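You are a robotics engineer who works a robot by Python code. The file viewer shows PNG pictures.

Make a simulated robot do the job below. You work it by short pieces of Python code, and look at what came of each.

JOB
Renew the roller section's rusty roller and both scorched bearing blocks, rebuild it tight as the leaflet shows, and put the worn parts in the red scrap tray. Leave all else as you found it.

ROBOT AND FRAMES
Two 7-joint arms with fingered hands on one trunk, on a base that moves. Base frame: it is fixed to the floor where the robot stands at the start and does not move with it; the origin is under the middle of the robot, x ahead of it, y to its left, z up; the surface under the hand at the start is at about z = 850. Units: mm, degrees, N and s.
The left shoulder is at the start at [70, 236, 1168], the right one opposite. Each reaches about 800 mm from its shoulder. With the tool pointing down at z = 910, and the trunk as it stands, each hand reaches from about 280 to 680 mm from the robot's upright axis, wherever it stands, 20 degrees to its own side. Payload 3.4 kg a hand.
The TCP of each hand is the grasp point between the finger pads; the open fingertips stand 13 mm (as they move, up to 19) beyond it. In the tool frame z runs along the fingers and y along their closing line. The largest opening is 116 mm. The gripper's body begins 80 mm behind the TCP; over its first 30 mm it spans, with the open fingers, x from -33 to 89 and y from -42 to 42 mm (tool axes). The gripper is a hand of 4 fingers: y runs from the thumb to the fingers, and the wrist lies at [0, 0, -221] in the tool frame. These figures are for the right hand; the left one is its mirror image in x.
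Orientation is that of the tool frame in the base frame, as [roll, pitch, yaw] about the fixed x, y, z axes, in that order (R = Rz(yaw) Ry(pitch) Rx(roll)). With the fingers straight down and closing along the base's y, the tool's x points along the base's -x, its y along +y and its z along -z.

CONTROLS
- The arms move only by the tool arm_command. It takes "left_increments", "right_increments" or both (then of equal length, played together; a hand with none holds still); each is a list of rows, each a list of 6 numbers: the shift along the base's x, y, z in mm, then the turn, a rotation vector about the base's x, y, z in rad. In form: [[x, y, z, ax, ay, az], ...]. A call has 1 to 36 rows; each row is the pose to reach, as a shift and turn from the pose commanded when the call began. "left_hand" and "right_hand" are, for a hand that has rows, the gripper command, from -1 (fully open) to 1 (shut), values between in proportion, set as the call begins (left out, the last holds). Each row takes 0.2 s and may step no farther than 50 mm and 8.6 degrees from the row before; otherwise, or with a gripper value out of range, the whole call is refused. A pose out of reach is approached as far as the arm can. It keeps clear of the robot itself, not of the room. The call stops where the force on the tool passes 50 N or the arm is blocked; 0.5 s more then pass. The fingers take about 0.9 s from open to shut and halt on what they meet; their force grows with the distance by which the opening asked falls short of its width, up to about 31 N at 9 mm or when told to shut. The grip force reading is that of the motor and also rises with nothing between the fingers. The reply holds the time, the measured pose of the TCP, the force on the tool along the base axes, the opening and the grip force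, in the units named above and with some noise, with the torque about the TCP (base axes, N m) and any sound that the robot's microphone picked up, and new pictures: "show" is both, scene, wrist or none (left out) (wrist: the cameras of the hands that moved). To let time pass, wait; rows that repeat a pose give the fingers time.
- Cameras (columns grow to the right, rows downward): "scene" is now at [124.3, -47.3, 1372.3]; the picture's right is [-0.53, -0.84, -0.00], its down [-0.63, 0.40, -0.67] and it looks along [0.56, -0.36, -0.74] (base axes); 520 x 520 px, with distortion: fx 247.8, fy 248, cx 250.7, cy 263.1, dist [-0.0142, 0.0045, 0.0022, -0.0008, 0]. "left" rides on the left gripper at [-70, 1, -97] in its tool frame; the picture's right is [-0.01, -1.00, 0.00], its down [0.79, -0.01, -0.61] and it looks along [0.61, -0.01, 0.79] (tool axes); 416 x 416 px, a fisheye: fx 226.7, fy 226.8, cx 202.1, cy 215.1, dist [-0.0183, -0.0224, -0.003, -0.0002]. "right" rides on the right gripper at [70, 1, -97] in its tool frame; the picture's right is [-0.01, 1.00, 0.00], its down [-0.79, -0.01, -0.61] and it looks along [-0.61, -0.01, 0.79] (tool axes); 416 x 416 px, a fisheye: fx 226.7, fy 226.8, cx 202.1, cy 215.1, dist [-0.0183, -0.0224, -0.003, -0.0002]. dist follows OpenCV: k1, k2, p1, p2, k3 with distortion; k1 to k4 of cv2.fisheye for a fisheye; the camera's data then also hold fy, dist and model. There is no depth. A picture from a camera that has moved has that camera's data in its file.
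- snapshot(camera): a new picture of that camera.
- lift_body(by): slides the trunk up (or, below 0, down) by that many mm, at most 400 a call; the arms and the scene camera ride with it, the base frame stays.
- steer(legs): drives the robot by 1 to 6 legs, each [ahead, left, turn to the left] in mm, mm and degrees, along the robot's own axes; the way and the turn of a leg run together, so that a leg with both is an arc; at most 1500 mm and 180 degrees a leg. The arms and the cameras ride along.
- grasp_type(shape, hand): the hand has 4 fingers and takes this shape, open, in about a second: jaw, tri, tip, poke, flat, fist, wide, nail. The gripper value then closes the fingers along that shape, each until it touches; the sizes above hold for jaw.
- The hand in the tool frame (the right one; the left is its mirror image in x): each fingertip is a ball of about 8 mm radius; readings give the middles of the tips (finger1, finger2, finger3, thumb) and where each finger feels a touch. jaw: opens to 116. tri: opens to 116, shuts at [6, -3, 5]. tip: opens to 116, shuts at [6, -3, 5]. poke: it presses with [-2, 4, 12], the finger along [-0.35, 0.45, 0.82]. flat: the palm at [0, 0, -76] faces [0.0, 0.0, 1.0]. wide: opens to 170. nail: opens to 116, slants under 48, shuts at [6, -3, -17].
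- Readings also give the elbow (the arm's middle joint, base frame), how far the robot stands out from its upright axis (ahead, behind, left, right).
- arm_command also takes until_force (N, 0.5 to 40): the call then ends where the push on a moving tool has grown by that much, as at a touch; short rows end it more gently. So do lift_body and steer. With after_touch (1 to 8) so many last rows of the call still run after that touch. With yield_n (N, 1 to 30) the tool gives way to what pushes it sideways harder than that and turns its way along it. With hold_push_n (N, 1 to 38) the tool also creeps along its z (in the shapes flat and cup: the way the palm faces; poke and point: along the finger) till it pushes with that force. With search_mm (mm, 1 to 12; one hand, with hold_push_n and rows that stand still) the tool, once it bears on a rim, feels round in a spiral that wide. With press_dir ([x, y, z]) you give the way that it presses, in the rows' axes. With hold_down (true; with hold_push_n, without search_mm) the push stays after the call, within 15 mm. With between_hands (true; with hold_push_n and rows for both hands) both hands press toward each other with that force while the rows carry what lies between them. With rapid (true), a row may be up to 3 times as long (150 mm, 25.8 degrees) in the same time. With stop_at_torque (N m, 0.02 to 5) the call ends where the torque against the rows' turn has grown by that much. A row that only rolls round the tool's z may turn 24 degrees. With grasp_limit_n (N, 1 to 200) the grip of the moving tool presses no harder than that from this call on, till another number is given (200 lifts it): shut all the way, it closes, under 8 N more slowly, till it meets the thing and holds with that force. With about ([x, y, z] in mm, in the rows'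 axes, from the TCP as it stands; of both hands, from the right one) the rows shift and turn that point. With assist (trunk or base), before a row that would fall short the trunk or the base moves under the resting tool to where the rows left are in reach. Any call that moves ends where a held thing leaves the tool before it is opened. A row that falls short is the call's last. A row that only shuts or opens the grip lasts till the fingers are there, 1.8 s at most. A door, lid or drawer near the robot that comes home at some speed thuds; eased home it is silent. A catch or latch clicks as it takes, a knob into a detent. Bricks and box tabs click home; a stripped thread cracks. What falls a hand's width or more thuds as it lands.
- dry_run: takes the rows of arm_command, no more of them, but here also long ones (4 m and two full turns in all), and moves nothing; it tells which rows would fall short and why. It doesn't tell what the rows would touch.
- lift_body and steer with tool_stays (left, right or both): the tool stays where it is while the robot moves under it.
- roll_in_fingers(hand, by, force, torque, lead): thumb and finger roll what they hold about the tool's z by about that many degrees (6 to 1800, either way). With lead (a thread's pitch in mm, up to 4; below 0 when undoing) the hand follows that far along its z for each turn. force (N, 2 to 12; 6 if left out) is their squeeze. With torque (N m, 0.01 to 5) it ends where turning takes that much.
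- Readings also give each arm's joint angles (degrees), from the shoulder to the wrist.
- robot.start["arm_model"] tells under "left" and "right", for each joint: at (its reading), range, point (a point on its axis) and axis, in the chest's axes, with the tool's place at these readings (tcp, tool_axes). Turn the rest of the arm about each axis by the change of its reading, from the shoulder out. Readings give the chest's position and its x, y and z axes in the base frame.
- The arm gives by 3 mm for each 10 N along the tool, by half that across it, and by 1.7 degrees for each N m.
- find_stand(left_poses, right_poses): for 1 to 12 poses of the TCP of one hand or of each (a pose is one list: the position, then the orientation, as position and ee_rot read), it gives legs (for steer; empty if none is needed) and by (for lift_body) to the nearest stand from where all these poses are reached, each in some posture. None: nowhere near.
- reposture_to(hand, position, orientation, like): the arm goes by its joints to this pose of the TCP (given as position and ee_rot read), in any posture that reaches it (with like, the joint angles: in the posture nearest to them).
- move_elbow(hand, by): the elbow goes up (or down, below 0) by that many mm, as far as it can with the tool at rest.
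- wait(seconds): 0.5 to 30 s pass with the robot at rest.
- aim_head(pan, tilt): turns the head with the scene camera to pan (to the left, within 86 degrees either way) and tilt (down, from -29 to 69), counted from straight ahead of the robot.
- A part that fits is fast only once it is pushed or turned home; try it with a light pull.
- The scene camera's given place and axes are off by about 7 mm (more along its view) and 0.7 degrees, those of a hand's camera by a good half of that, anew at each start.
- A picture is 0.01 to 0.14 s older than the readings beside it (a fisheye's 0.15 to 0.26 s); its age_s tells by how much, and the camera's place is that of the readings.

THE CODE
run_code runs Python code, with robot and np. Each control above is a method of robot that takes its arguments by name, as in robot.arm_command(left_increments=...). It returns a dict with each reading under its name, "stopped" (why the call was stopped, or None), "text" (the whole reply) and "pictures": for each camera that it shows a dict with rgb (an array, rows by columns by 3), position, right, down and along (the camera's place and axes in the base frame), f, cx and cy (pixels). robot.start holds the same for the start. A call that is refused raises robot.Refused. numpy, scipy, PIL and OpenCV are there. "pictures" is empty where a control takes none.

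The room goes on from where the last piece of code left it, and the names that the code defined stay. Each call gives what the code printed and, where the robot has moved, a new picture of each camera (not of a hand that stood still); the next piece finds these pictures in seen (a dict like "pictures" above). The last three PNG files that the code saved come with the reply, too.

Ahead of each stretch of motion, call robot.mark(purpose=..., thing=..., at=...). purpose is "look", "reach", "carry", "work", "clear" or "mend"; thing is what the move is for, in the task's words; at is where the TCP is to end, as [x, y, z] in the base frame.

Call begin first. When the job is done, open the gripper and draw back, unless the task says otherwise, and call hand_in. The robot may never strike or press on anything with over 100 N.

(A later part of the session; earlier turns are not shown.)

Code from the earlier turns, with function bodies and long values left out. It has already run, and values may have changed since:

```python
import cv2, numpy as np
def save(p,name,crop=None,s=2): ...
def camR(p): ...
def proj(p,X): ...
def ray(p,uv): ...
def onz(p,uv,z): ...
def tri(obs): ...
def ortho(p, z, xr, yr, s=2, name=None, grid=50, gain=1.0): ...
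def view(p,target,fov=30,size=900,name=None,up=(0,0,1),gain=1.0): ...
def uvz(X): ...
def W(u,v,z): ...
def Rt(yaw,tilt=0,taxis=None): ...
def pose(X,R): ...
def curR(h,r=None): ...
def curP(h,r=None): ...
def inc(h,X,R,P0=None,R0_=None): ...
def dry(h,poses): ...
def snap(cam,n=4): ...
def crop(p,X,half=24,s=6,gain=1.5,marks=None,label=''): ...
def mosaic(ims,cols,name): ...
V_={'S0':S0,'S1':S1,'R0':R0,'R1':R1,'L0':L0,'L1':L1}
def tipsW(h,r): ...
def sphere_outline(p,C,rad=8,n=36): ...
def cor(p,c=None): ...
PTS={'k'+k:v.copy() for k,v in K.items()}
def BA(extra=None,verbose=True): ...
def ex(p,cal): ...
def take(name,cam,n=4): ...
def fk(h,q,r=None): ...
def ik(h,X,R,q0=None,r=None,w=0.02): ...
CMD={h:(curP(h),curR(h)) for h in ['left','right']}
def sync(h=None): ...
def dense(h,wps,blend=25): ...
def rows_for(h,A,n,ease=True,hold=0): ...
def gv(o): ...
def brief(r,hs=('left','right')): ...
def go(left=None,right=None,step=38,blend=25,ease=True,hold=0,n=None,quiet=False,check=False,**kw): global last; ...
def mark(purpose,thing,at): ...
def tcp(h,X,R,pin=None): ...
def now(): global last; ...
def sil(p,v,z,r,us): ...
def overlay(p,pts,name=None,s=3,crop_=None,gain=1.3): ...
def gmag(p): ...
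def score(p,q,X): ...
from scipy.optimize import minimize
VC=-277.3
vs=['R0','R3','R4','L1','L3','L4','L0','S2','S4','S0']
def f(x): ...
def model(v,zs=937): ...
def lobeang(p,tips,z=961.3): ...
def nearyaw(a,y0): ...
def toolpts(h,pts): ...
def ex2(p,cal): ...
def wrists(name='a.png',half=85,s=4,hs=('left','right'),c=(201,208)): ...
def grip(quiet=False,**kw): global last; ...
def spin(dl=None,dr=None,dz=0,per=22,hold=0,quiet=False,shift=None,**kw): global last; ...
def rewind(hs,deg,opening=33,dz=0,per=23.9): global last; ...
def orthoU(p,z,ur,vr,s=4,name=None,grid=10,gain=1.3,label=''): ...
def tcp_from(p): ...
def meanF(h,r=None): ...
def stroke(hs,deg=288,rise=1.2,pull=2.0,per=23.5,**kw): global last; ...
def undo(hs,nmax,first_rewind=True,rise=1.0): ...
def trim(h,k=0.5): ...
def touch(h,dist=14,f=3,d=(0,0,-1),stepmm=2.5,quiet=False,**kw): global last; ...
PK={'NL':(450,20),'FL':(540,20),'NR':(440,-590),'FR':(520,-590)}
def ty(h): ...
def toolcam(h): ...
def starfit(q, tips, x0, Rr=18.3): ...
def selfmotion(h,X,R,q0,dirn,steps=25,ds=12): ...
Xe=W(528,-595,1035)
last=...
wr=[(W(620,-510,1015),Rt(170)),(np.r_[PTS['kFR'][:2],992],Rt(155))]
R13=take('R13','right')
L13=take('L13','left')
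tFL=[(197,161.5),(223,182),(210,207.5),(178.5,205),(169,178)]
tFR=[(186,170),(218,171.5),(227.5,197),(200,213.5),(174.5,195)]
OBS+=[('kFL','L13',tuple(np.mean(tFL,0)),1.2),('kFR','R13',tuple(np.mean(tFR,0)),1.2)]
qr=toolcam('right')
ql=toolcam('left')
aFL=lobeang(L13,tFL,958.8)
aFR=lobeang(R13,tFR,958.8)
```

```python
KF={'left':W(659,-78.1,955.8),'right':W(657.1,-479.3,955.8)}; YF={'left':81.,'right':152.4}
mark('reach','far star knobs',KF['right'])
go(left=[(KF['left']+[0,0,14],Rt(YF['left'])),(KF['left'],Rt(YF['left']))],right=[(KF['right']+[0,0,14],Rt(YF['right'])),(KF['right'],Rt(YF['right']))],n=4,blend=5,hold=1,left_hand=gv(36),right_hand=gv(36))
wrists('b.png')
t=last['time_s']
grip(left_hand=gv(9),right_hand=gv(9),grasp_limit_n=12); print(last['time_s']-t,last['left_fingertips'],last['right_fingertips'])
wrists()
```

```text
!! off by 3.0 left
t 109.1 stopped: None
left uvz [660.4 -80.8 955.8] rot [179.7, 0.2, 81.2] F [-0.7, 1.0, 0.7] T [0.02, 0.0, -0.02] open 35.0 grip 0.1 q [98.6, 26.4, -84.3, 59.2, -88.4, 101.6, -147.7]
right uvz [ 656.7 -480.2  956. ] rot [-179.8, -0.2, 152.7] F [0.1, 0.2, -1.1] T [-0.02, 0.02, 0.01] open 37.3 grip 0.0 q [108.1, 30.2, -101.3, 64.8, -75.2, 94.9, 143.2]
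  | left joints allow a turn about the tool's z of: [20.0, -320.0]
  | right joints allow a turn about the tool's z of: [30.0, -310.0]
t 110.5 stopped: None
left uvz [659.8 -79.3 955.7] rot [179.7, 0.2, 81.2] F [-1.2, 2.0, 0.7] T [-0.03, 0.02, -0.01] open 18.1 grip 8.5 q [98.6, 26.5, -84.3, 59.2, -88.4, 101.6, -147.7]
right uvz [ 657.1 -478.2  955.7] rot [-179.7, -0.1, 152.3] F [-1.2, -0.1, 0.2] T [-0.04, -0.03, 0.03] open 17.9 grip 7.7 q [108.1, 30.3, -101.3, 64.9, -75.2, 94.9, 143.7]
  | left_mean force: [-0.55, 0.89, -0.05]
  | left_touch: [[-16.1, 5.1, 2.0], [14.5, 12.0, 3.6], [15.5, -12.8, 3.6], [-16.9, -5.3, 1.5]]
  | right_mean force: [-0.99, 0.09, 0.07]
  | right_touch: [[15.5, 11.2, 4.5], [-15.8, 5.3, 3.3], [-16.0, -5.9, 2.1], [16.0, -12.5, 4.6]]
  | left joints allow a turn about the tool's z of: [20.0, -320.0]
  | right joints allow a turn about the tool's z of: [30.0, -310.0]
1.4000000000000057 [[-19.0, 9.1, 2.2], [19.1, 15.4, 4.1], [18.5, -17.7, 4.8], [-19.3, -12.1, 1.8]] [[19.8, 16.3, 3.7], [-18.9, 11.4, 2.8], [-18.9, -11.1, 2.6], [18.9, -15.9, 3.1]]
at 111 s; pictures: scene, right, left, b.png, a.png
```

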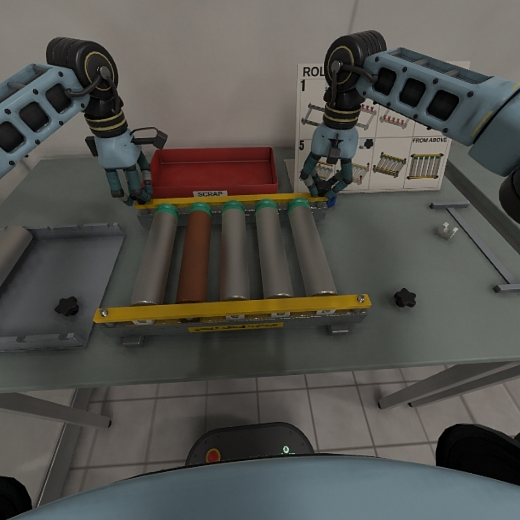

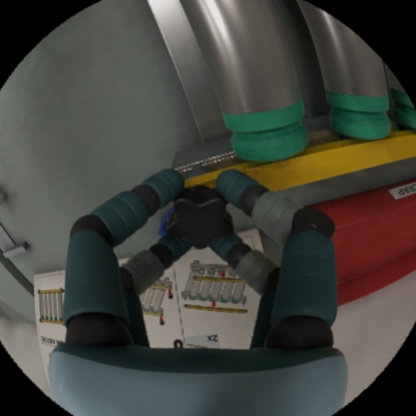

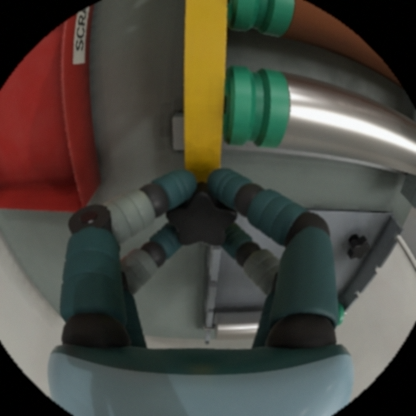

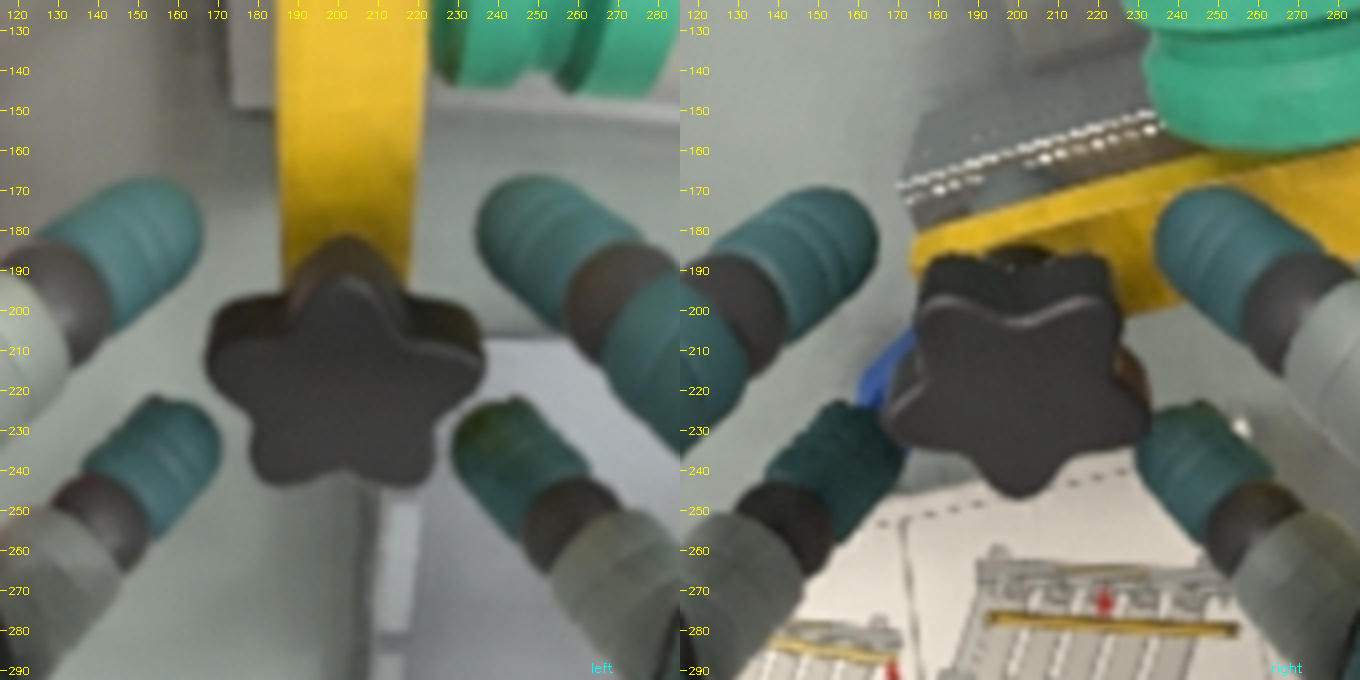

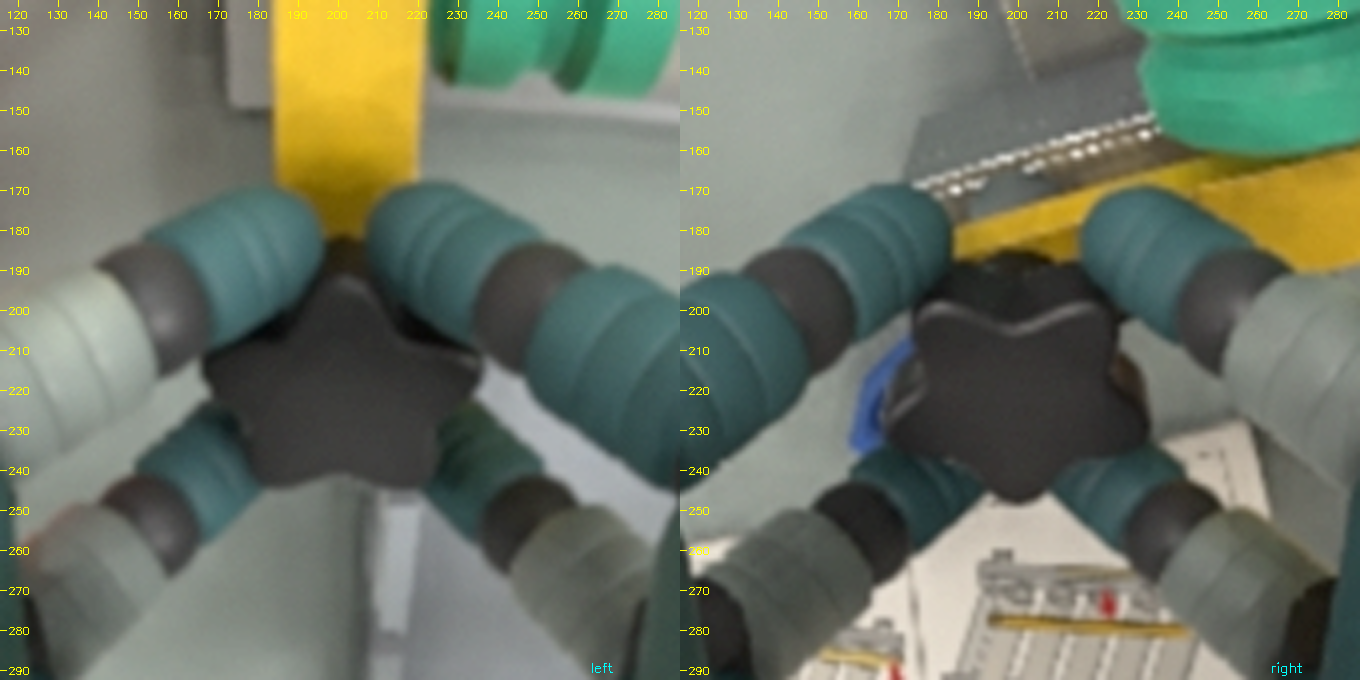

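```python
mark('work','far star knobs',KF['right']+[0,0,5])
hs=['left','right']
def rep(hs,tag=''):
    for h in hs: print(tag,h,'F',meanF(h),'Tz',last[h+'_torque'][2],'uvz',uvz(curP(h)),'open',last[h+'_opening'],'y',[t[1] for t in last[h+'_fingertips']],'stop',last['stopped'],[l for l in last['text'].split('\n') if 'sound' in l or 'hear' in l])
def stroke(hs,deg=288,rise=1.0,pull=0,per=23.5,soft=False,**kw):
    global last
    n=int(np.ceil(abs(deg)/per)); t=np.arange(1,n+1)/n; a={}
    if soft: t=np.r_[t[0]*.3,t[0]*.65,t]
    for h in hs:
        rows=[[0,0,float(rise*s),0,0,float(np.radians(deg*s))] for s in t]
        e=list(rows[-1]); e[2]+=pull
        a[h+'_increments']=rows+([e]*3 if pull else [])
    last=robot.arm_command(**a,**kw); return last
def rewind(hs,deg,opening=33,dz=0,per=23.9,shift=None):
    global last
    n=int(np.ceil(abs(deg)/per)); t=np.arange(1,n+1)/n; a={}
    for h in hs:
        s_=np.array(shift.get(h,[0,0,0]) if shift else [0,0,0],float)+[0,0,dz]
        a[h+'_increments']=[[0,0,0,0,0,0]]*2+[[float(x) for x in s_*s]+[0,0,float(np.radians(deg*s))] for s in t]; a[h+'_hand']=gv(opening)
    last=robot.arm_command(**a); return last
stroke(hs,soft=True,stop_at_torque=1.2); rep(hs,1)
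wrists('b.png')
if not last['stopped']:
    for i in (2,3):
        rewind(hs,-288); grip(quiet=True,left_hand=gv(9),right_hand=gv(9)); stroke(hs); rep(hs,i)
wrists()
```

```text
1 left F [ 0.3 -0.7  0.4] Tz -0.03 uvz [659.  -79.1 957.2] open 19.2 y [9.1, 15.6, -16.0, -12.1] stop None []
1 right F [-2.5 -0.8  1.4] Tz -0.04 uvz [ 656.7 -479.6  955.9] open 17.4 y [15.1, 9.8, -11.1, -15.2] stop None []
2 left F [2.4 0.1 0.3] Tz 0.0 uvz [660.5 -78.1 957.2] open 18.7 y [10.1, 15.5, -14.9, -11.9] stop None []
2 right F [-3.8  0.5 -0.2] Tz -0.04 uvz [ 657.1 -479.1  957.9] open 16.3 y [14.5, 8.0, -11.4, -14.9] stop None []
3 left F [ 1.  -0.2 -2.9] Tz 0.0 uvz [660.1 -77.5 958.6] open 13.2 y [10.1, 16.0, -12.8, -10.7] stop None []
3 right F [-3.8  2.9 -0.9] Tz -0.07 uvz [ 657.7 -477.9  958.2] open 18.6 y [14.1, 10.1, -11.4, -14.6] stop None []
at 133 s; pictures: scene, right, left, b.png, a.png
```

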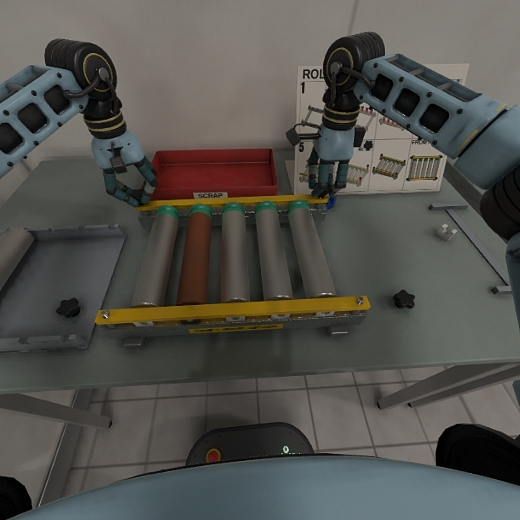

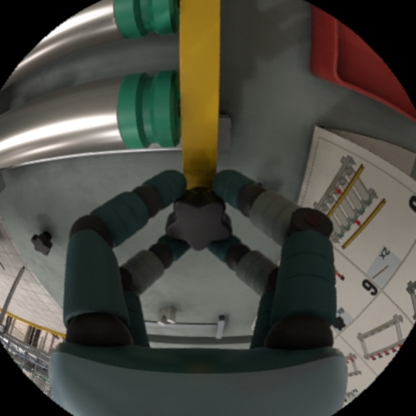

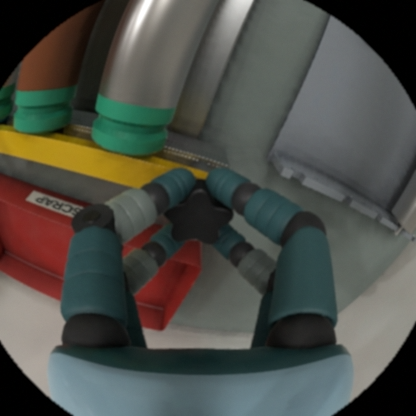

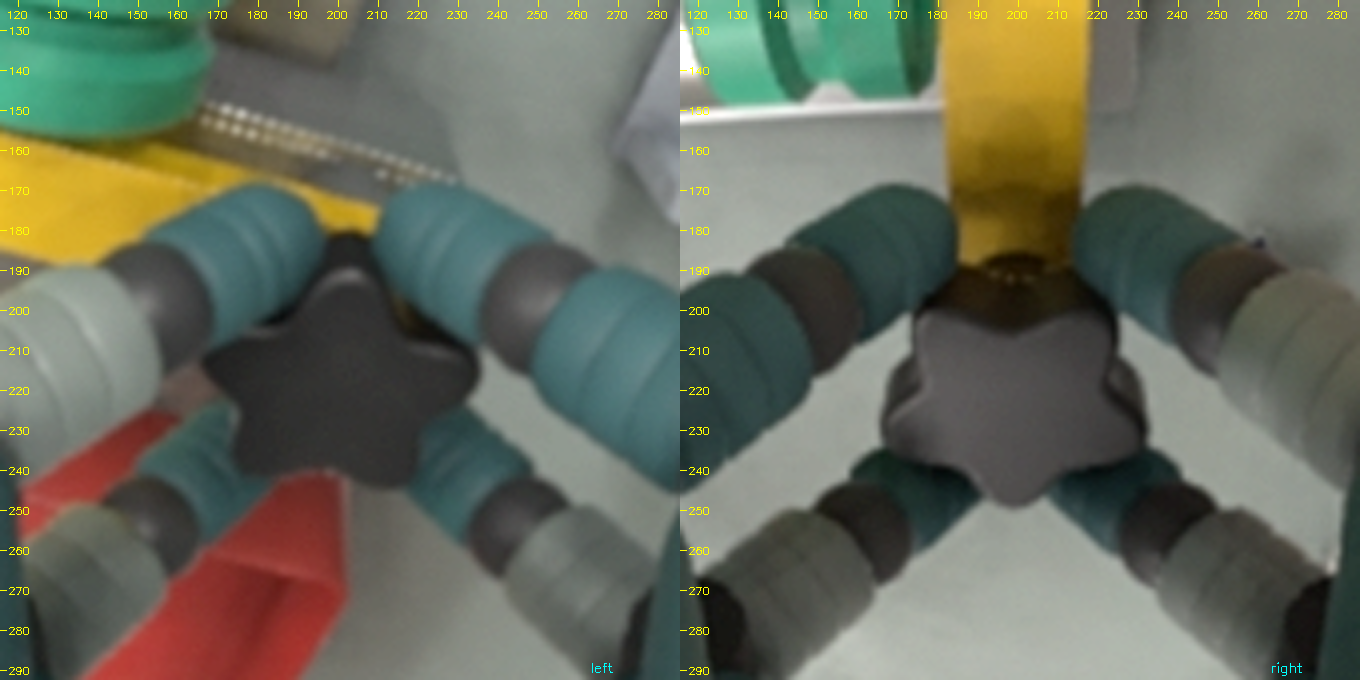

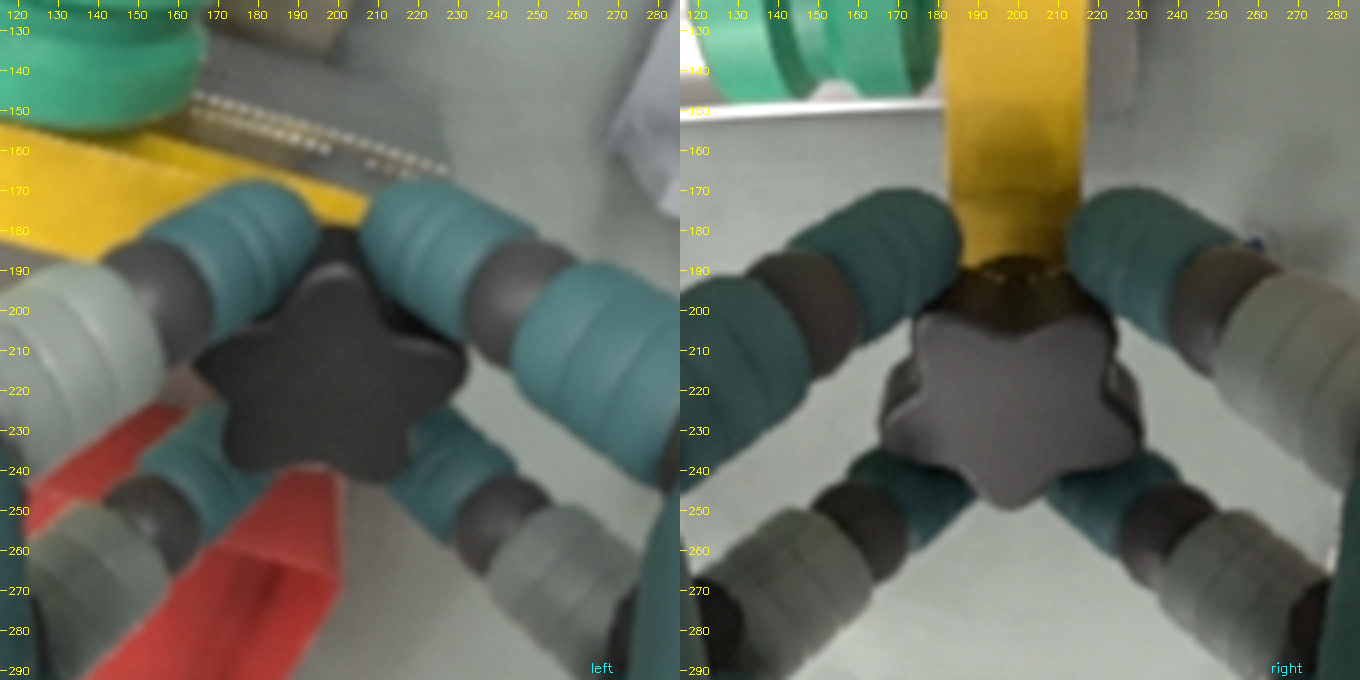

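```python
mark('work','far star knobs',KF['right']+[0,0,6])
rewind(hs,-288,shift={'left':[-.5,-.5,-.4]}); grip(quiet=True,left_hand=gv(9),right_hand=gv(9)); stroke(hs); rep(hs,4)
rewind(hs,-288); grip(quiet=True,left_hand=gv(9),right_hand=gv(9)); stroke(hs,pull=2); rep(hs,5)
if all(meanF(h)[2]<-1.5 for h in hs):
    rewind(hs,-288,dz=-2.5); grip(quiet=True,left_hand=gv(12),right_hand=gv(12),grasp_limit_n=8); stroke(hs,pull=2.5); rep(hs,6)
print(last['left_fingertips'],last['right_fingertips'],last['left_grasp_force'],last['right_grasp_force'])
wrists()
```

```text
4 left F [3.5 1.9 1.1] Tz -0.04 uvz [660.4 -77.8 959.9] open 14.4 y [8.1, 13.5, -13.8, -11.3] stop None []
4 right F [-6.5  0.5  0.2] Tz -0.04 uvz [ 657.8 -478.1  959.4] open 14.7 y [14.6, 9.0, -11.6, -13.6] stop None []
5 left F [ 2.45 -0.76 -3.34] Tz -0.04 uvz [659.2 -79.2 961.2] open 17.5 y [9.0, 16.2, -15.8, -10.3] stop None []
5 right F [-6.57  1.3  -2.33] Tz -0.04 uvz [ 657.  -478.8  960.4] open 16.1 y [14.8, 7.5, -11.9, -15.0] stop None []
6 left F [ 0.21 -0.33 -0.17] Tz 0.01 uvz [659.2 -79.4 964.9] open 15.2 y [10.5, 16.5, -14.8, -11.3] stop None []
6 right F [-2.51  1.14 -0.86] Tz -0.02 uvz [ 657.3 -478.1  965. ] open 16.5 y [12.9, 10.1, -10.5, -14.2] stop None []
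[[-19.0, 10.5, 3.0], [19.4, 16.5, 4.5], [18.4, -14.8, 4.1], [-18.8, -11.3, 2.7]] [[19.5, 12.9, 3.0], [-19.2, 10.1, 3.5], [-20.0, -10.5, 3.1], [19.1, -14.2, 2.2]] 5.8 8.1
at 163 s; pictures: scene, right, left, a.png
```

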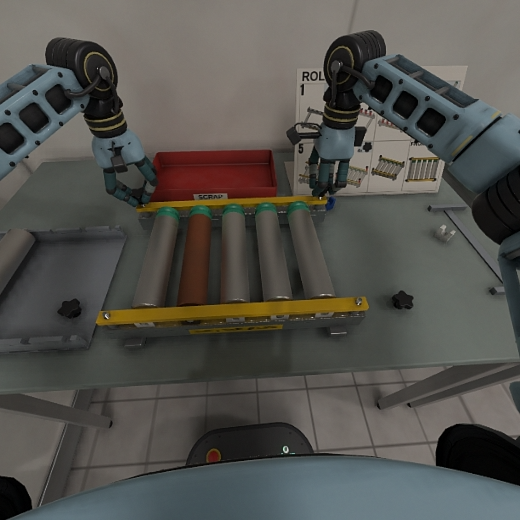

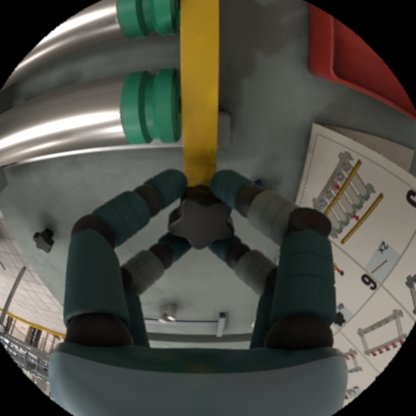

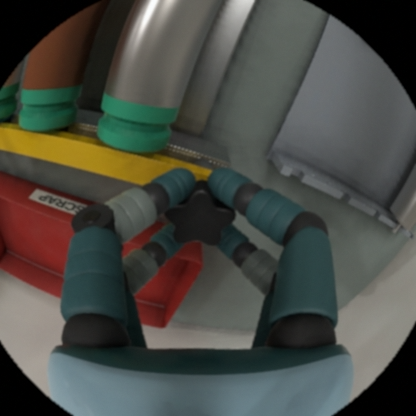

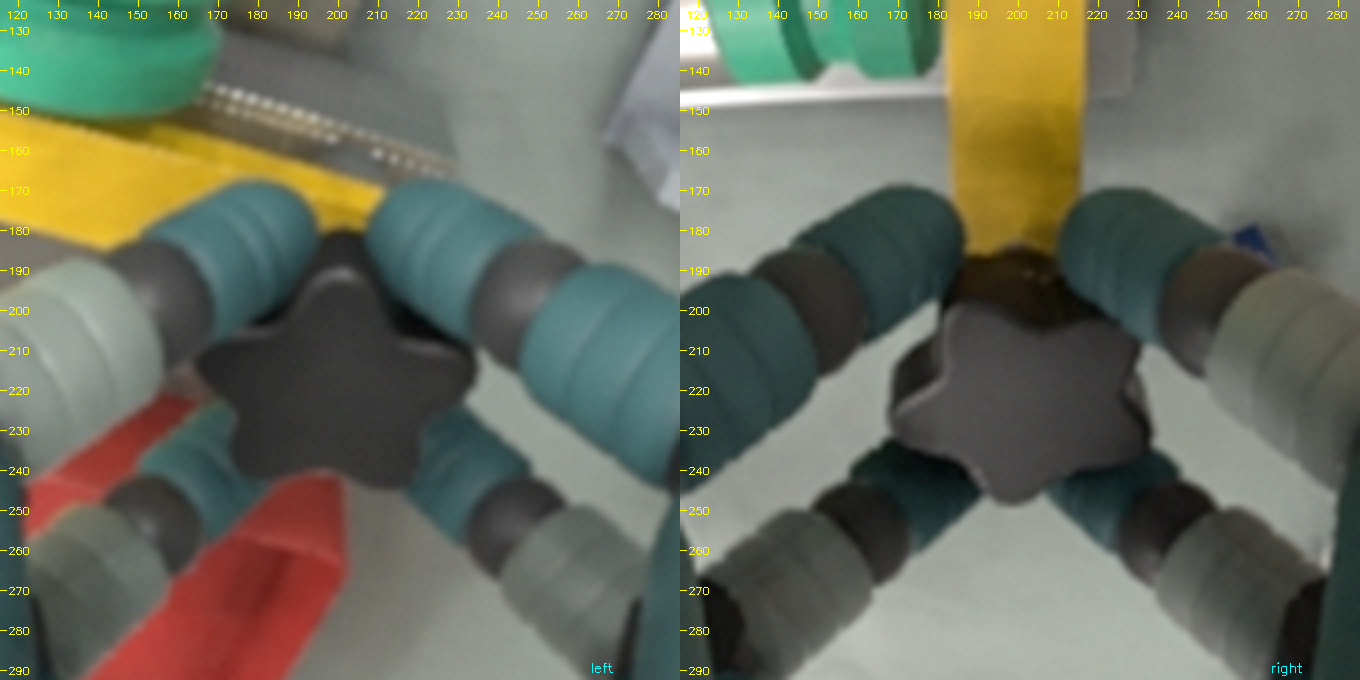

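```python
CMD['left']=(KF['left']+[-.5,-.5,7.6],Rt(369)); CMD['right']=(KF['right']+[0,0,8],Rt(440.4))
trim('left');trim('right')
PK['FL']=(545,25); PK['FR']=(525,-600)
xl=CMD['left'][0]; xr=CMD['right'][0]
wl=[(xl+[0,0,32],Rt(369)),(W(600,10,995),Rt(335)),(W(*PK['FL'],960),Rt(305)),(W(*PK['FL'],882),Rt(300))]
wr=[(xr+[0,0,32],Rt(440.4)),(W(590,-575,995),Rt(440.4)),(W(*PK['FR'],960),Rt(440.4)),(W(*PK['FR'],877),Rt(440.4))]
go(left=wl,right=wr,check=True)
mark('carry','far star knobs',W(*PK['FR'],871))
go(left=wl,right=wr,step=34,blend=14)
wrists('b.png')
touch('right',12,2.5,stepmm=3); touch('left',12,2.5,stepmm=3)
print(last['left_fingertips'],last['right_fingertips'])
wrists()
```

```text
14 rows: ['every row is in reach']
t 166.5 stopped: None
left uvz [544.7  23.7 879.9] rot [179.8, 0.4, -59.5] F [-0.1, 0.7, 0.5] T [-0.01, 0.0, 0.0] open 16.4 grip 6.0 q [86.4, 61.9, -82.3, 100.2, -90.8, 95.0, 76.3]
right uvz [ 525.6 -601.3  879. ] rot [179.8, -0.1, 80.3] F [-0.1, -0.4, 0.3] T [-0.04, 0.0, 0.02] open 14.8 grip 5.5 q [87.9, 71.5, -84.5, 108.9, -89.5, 93.1, -140.6]
  | left_touch: [[-13.4, 7.9, 1.9], [13.2, 13.5, 3.6], [14.9, -11.4, 4.1], [-16.9, -6.3, 2.7]]
  | right_touch: [[13.7, 12.5, 3.8], [-14.5, 9.6, 0.5], [-14.8, -6.3, 3.2], [15.2, -9.2, 4.2]]
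  | left joints allow a turn about the tool's z of: [240.0, -90.0]
  | right joints allow a turn about the tool's z of: [310.0, -30.0]
t 167.9 stopped: stopped in row 4 (right hand): the force on the tool changed by as much as was asked; the commanded pose now lies on the row's line, as far along as the tool got
right uvz [ 523.8 -600.8  869.9] rot [179.8, -0.1, 80.3] F [-0.1, 0.4, -1.2] T [-0.04, -0.02, -0.02] open 14.5 grip 6.9 q [86.9, 71.7, -84.8, 109.2, -90.2, 92.1, -140.6]
  | left_touch: [[-14.3, 8.0, 2.1], [13.2, 12.8, 4.3], [15.1, -10.6, 3.2], [-16.6, -6.7, 3.0]]
  | right_touch: [[14.5, 12.2, 4.2], [-14.1, 9.0, 0.3], [-15.2, -5.7, 2.9], [15.4, -9.1, 4.6]]
  | right joints allow a turn about the tool's z of: [310.0, -30.0]
  | stopped in row 4 (right hand): the force on the tool changed by as much as was asked; the commanded pose now lies on the row's line, as far along as the tool got
t 169.3 stopped: stopped in row 4 (left hand): the force on the tool changed by as much as was asked; the commanded pose now lies on the row's line, as far along as the tool got
left uvz [545.2  25.2 874.9] rot [179.8, 0.4, -59.5] F [-0.4, 0.3, 0.6] T [0.01, 0.01, -0.03] open 16.7 grip 7.3 q [85.8, 61.9, -82.4, 100.2, -91.2, 94.4, 76.3]
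  | left_touch: [[-13.6, 7.3, 1.7], [12.3, 13.5, 4.2], [14.5, -10.1, 2.7], [-17.3, -6.4, 2.3]]
  | right_touch: [[13.5, 12.6, 4.3], [-13.7, 9.5, 0.7], [-15.3, -6.8, 2.7], [15.2, -8.8, 4.9]]
  | left joints allow a turn about the tool's z of: [240.0, -90.0]
  | stopped in row 4 (left hand): the force on the tool changed by as much as was asked; the commanded pose now lies on the row's line, as far along as the tool got
[[-19.0, 10.5, 3.0], [19.0, 15.1, 3.7], [18.6, -15.7, 2.9], [-18.8, -11.3, 2.7]] [[19.5, 13.8, 3.6], [-18.3, 10.6, 2.5], [-20.0, -10.5, 3.1], [19.0, -14.1, 3.5]]
at 169 s; pictures: scene, right, left, b.png, a.png
```

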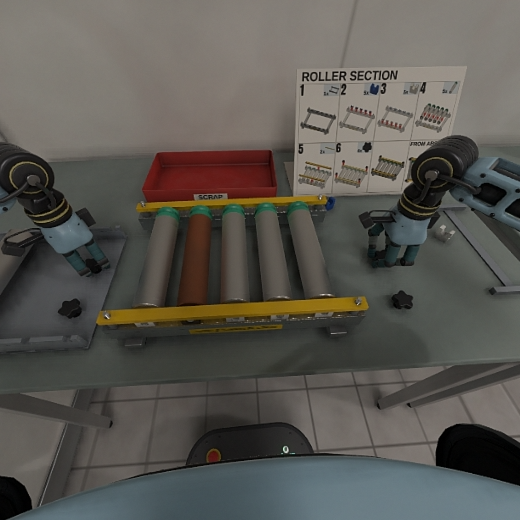

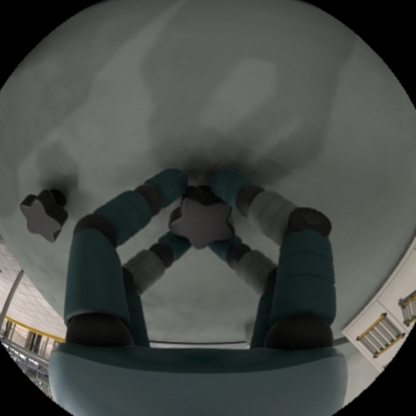

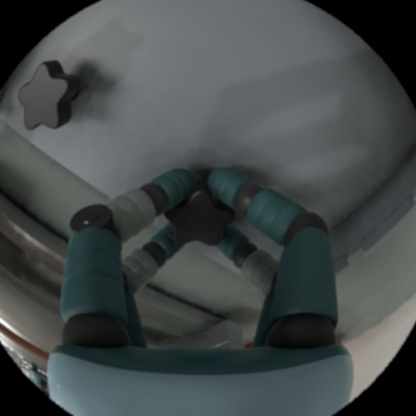

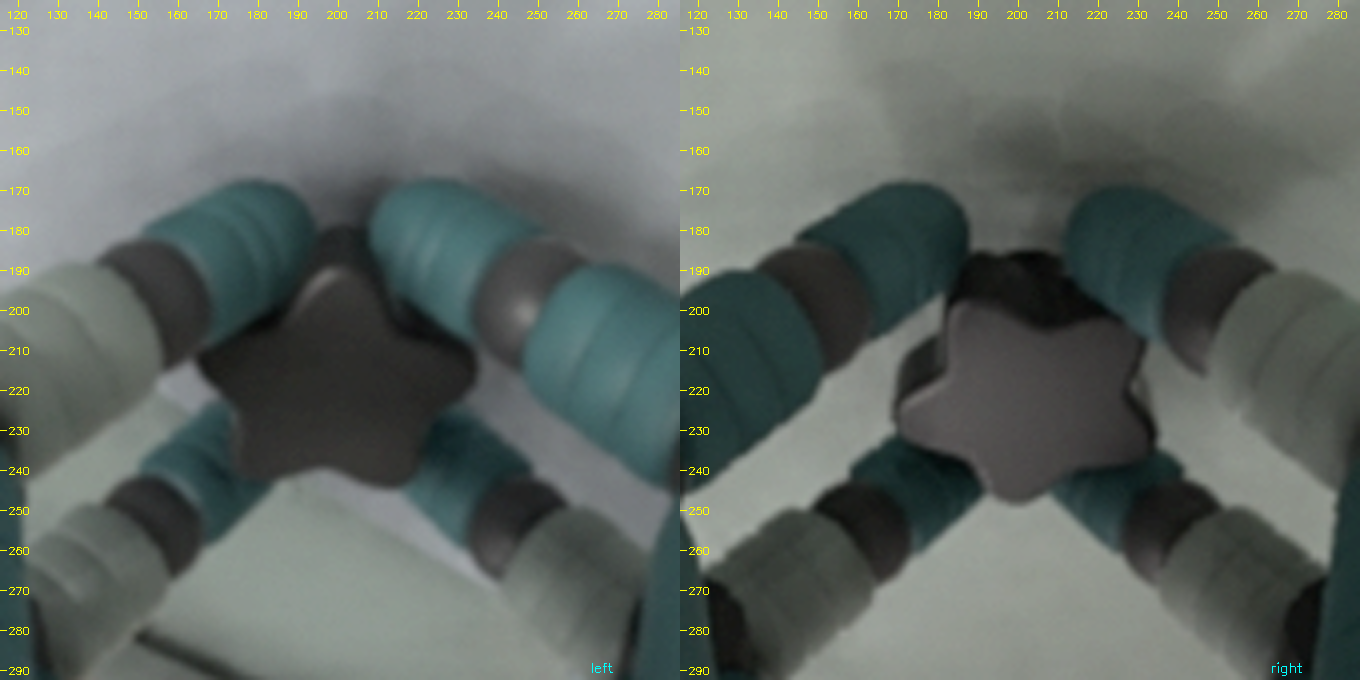

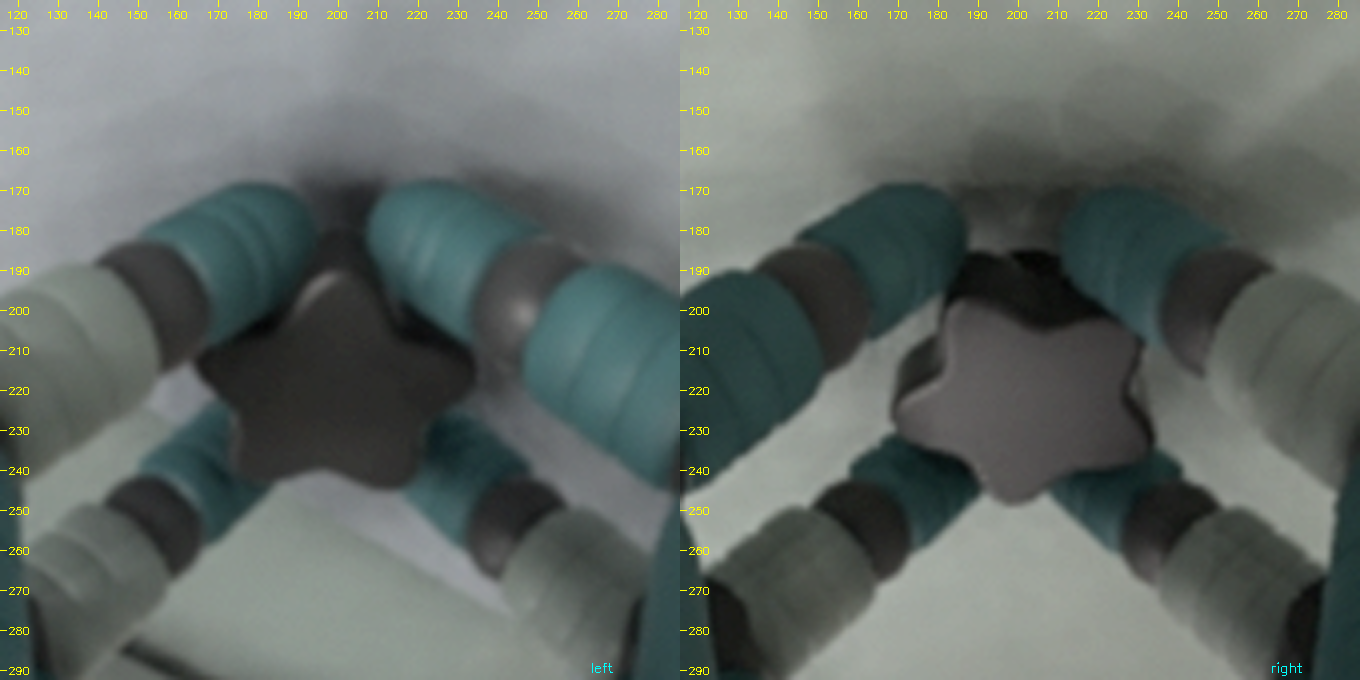

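```python
mark('clear','far star knobs',curP('right'))
go(left=[(CMD['left'][0]-[0,0,2],CMD['left'][1])],right=[(CMD['right'][0]-[0,0,2],CMD['right'][1])],hold=2,left_hand=gv(48),right_hand=gv(48))
L14=take('L14','left',2);R14=take('R14','right',2)
mosaic([crop(p,(201,208),85,4,gain=2) for p in (L14,R14)],2,'a.png')
# strip top and roller axis with the present calibration
Q={v:cor(V_[v]) for v in vs}
best=min((minimize(f,[VC,73.5,z,25],method='Nelder-Mead',options=dict(initial_simplex=np.array([VC,73.5,z,25])+np.vstack([np.zeros(4),np.eye(4)*1.5]))) for z in (910,914,918)),key=lambda s:s.fun); print(best.x) if callable(f) else None
```

```text
t 171.4 stopped: None
left uvz [545.5  24.1 871. ] rot [179.9, 0.4, -59.5] F [-0.3, -0.1, 1.3] T [0.0, -0.04, 0.01] open 47.9 grip 0.0 q [85.5, 61.8, -82.5, 100.1, -91.5, 94.0, 76.3]
right uvz [ 525.2 -600.   867.3] rot [179.8, -0.2, 80.3] F [-0.1, 0.5, -0.2] T [0.01, -0.01, 0.01] open 47.3 grip 0.0 q [86.6, 71.7, -84.9, 109.2, -90.4, 91.7, -140.6]
  | left_mean force: [0.06, -0.34, 0.28]
  | right_mean force: [0.09, -0.05, 0.72]
  | right_touch: [[12.3, 30.5, 4.1], [-15.3, 31.2, 2.2], -, -]
  | left joints allow a turn about the tool's z of: [240.0, -90.0]
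  | right joints allow a turn about the tool's z of: [310.0, -30.0]
[-278.11110129   73.49686435  914.55692841   25.02275507]
at 172 s; pictures: scene, right, left, a.png
```

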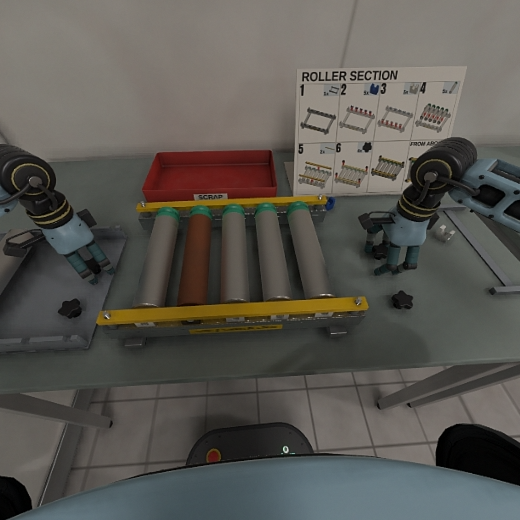

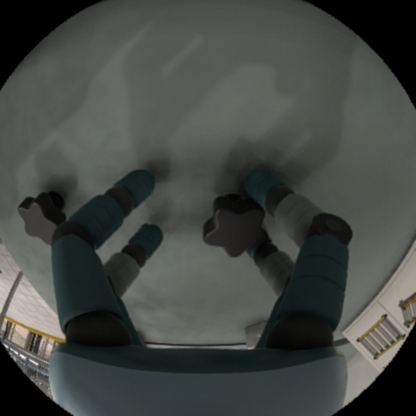

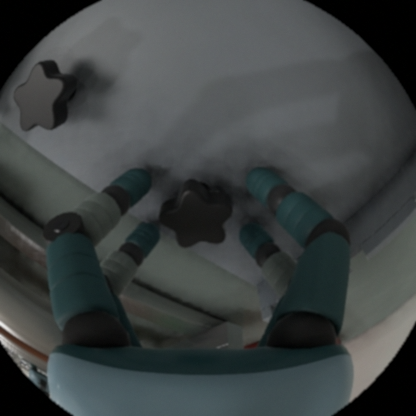

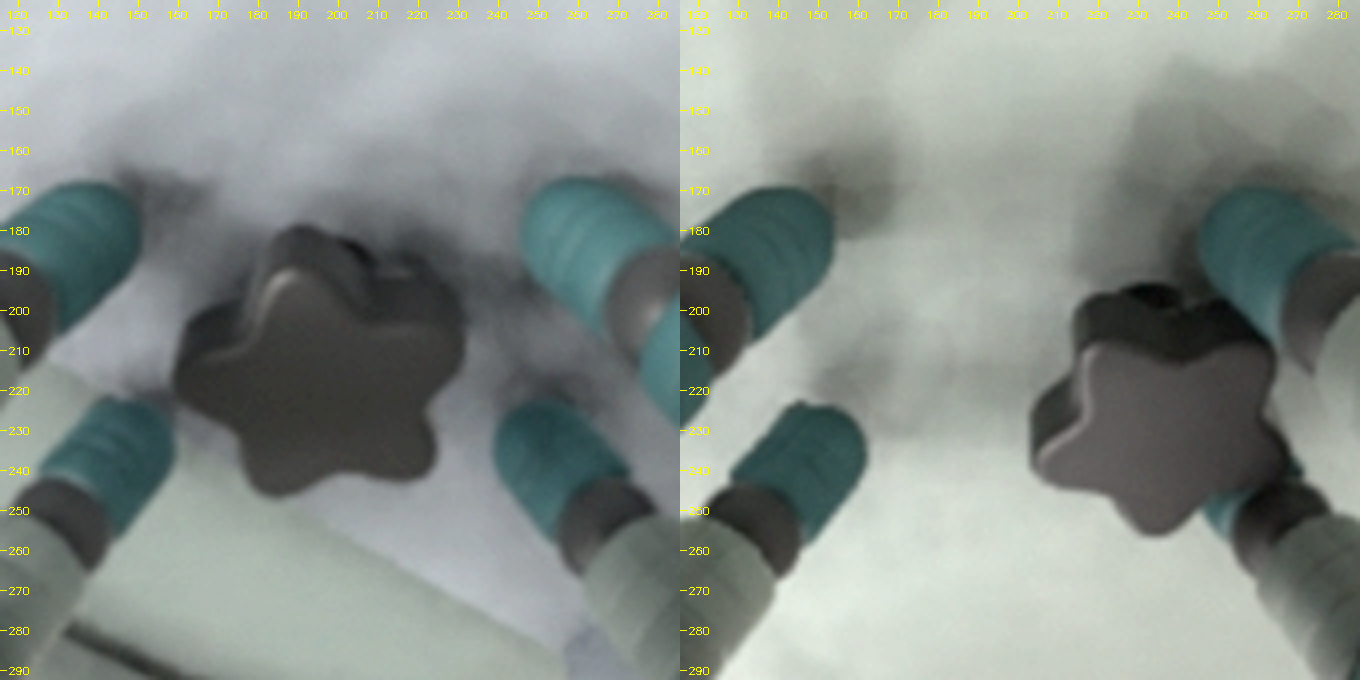

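```python
X0,Rr=CMD['right']; y=ty('right'); print(uvz(X0))
mark('mend','far right star knob',X0+[0,0,-4])
go(right=[(X0+[0,0,-4.8]-3*y,Rr)],n=3,ease=False,hold=1)
go(right=[(X0+[0,0,-4.2]+5*y,Rr)],n=3,ease=False,hold=1)
R14=take('R14','right',2)
mosaic([crop(R14,(201,208),85,4,gain=2)],1,'a.png')
```

```text
[ 523.8 -600.8  867.9]
t 172.8 stopped: None
right uvz [ 521.2 -601.2  863.5] rot [179.8, -0.2, 80.3] F [0.3, 0.3, 1.2] T [0.0, -0.03, -0.01] open 48.0 grip 0.0 q [86.1, 72.4, -85.1, 110.2, -90.7, 91.0, -140.3]
  | right_touch: [[15.2, 34.9, 12.1], -, -, -]
  | right joints allow a turn about the tool's z of: [310.0, -30.0]
t 174.0 stopped: None
right uvz [ 530.  -601.1  863.7] rot [179.8, -0.2, 80.3] F [-1.0, -0.5, 1.4] T [0.04, -0.02, 0.01] open 48.1 grip 0.1 q [86.0, 70.9, -85.0, 107.9, -90.8, 91.2, -141.1]
  | right_touch: [[16.3, 34.8, 13.8], -, -, -]
  | right joints allow a turn about the tool's z of: [310.0, -30.0]
at 174 s; pictures: scene, right, a.png
```

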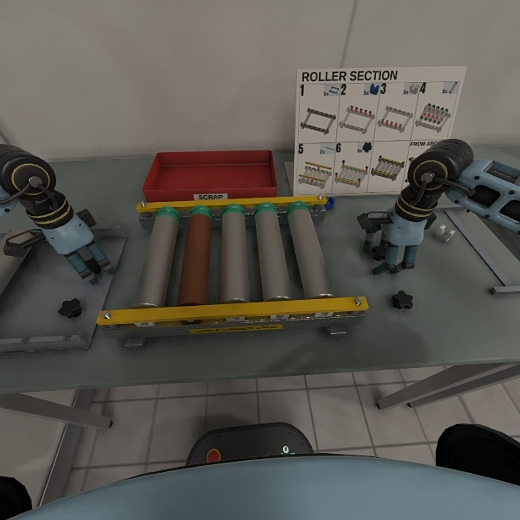

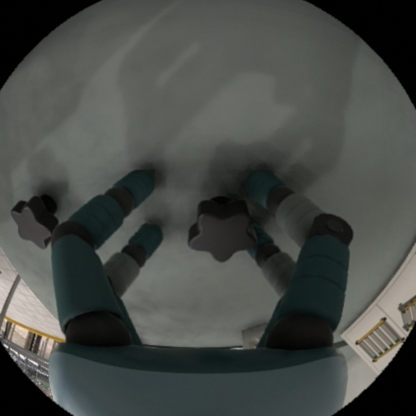

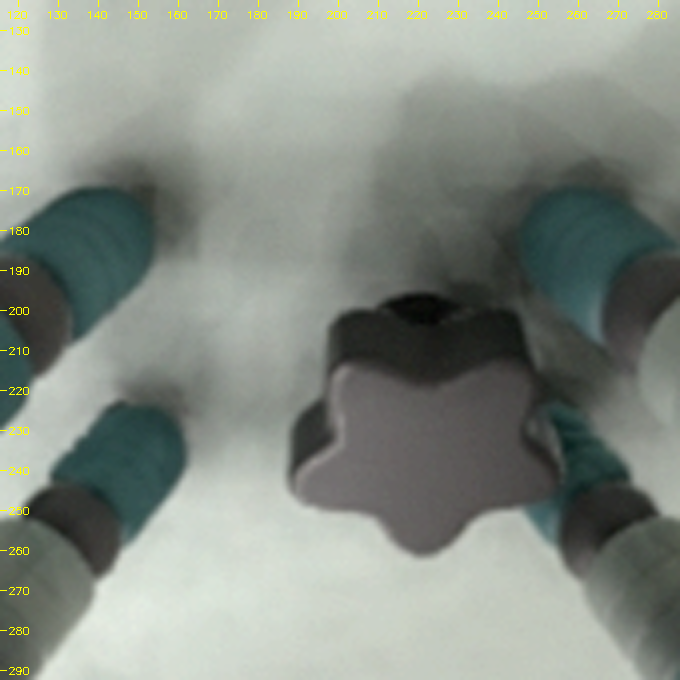

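```python
UN=387.7; UF=657.8; VC=-278.1
xl=CMD['left'][0]; xr=CMD['right'][0]
YS_L=260.8; YS_R=440.8
wl=[(xl+[0,0,45],Rt(300)),(W(500,0,985),Rt(285)),(W(UN+4,-66,985),Rt(YS_L)),(W(UN,-73,958),Rt(YS_L))]
wr=[(xr+3*y+[0,0,8],Rt(440.4)),(xr+3*y+[0,0,60],Rt(440.4)),(W(490,-545,1000),Rt(YS_R)),(W(UN,VC,990),Rt(YS_R))]
go(left=wl,right=wr,check=True)
mark('reach','near yellow strip',W(UN,-73,934))
go(left=wl,right=wr,step=40,blend=14)
L15=take('L15','left');R15=take('R15','right');S15=take('S15','scene')
mosaic([orthoU(L15,934,(340,440),(-150,-40),5,label='L'),orthoU(R15,934,(340,440),(-340,-230),5,label='R')],2,'a.png')
```

```text
14 rows: ['every row is in reach']
!! off by 3.3 left
t 178.0 stopped: None
left uvz [388.6 -75.1 955.7] rot [-179.9, 0.1, -98.7] F [0.7, 0.4, 0.0] T [0.01, -0.01, -0.03] open 47.9 grip 0.0 q [94.3, 66.1, -72.4, 136.1, -73.1, 103.6, 71.3]
right uvz [ 387.6 -277.7  987.8] rot [179.9, -0.4, 80.7] F [0.0, -0.5, 0.0] T [0.0, -0.03, 0.0] open 48.2 grip 0.0 q [104.9, 19.0, -78.6, 114.2, -70.6, 98.4, -80.3]
  | left joints allow a turn about the tool's z of: [240.0, -100.0]
  | right joints allow a turn about the tool's z of: [300.0, -90.0]
at 178 s; pictures: scene, right, left, a.png
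```

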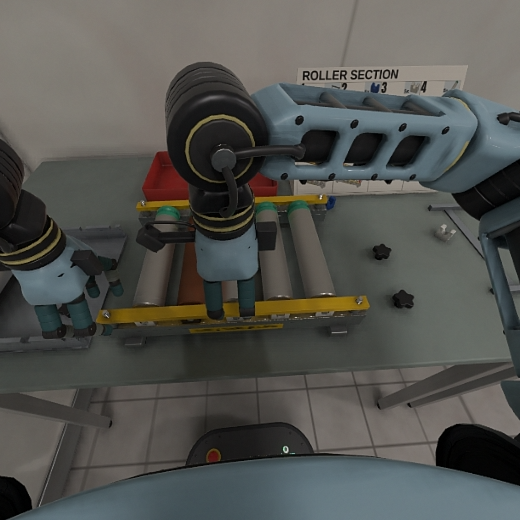

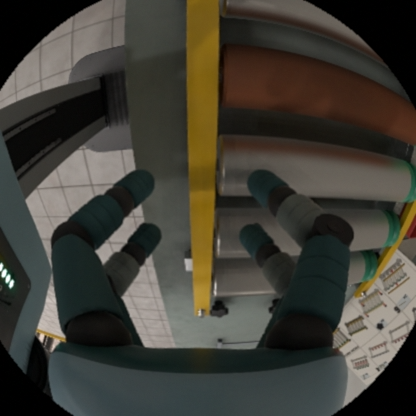

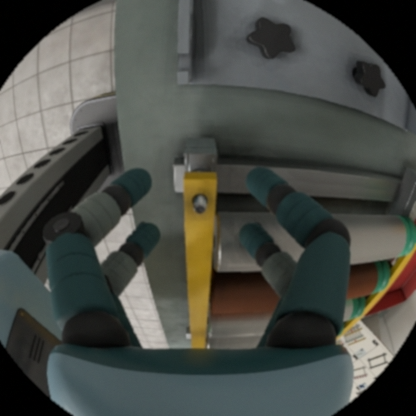

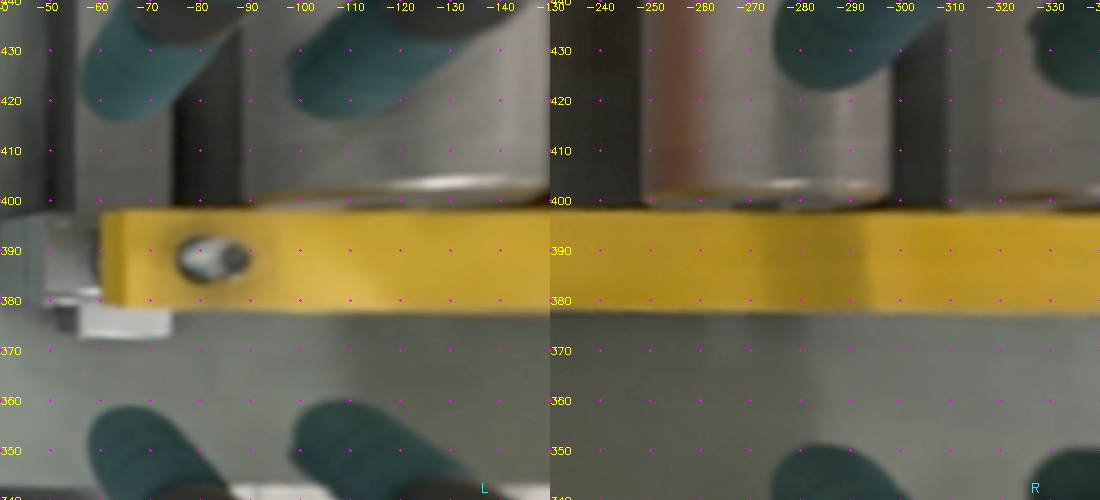

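```python
trim('left',.7);trim('right',.7)
mark('reach','near yellow strip',W(UN+.5,-73,934))
go(left=[(W(UN+.5,-73,934),Rt(YS_L))],n=3,hold=1,left_hand=gv(34))
grip(left_hand=gv(8),grasp_limit_n=20); print(last['left_fingertips'])
wrists(hs=['left'])
```

```text
t 179.3 stopped: None
left uvz [386.4 -72.3 934.6] rot [180.0, 0.0, -99.2] F [0.6, 0.1, 0.1] T [0.0, 0.03, 0.01] open 34.4 grip 0.1 q [91.5, 67.6, -74.0, 138.1, -76.6, 101.1, 70.3]
  | left joints allow a turn about the tool's z of: [240.0, -100.0]
t 184.5 stopped: None
left uvz [386.9 -72.3 934.2] rot [180.0, 0.0, -99.1] F [0.6, -0.1, -1.8] T [0.03, -0.04, 0.02] open 16.3 grip 19.7 q [91.5, 67.6, -74.1, 138.1, -76.7, 101.1, 70.4]
  | left_mean force: [1.31, -0.39, -1.33]
  | left_touch: [-, [19.4, 8.4, 2.8], [18.3, -11.1, 4.2], -]
  | right_mean force: [0.07, 0.06, -0.04]
  | left joints allow a turn about the tool's z of: [240.0, -100.0]
[[-19.1, 3.6, -0.9], [19.2, 14.6, 3.1], [19.0, -16.6, 4.2], [-19.5, -6.0, 0.4]]
at 185 s; pictures: scene, left, a.png
```

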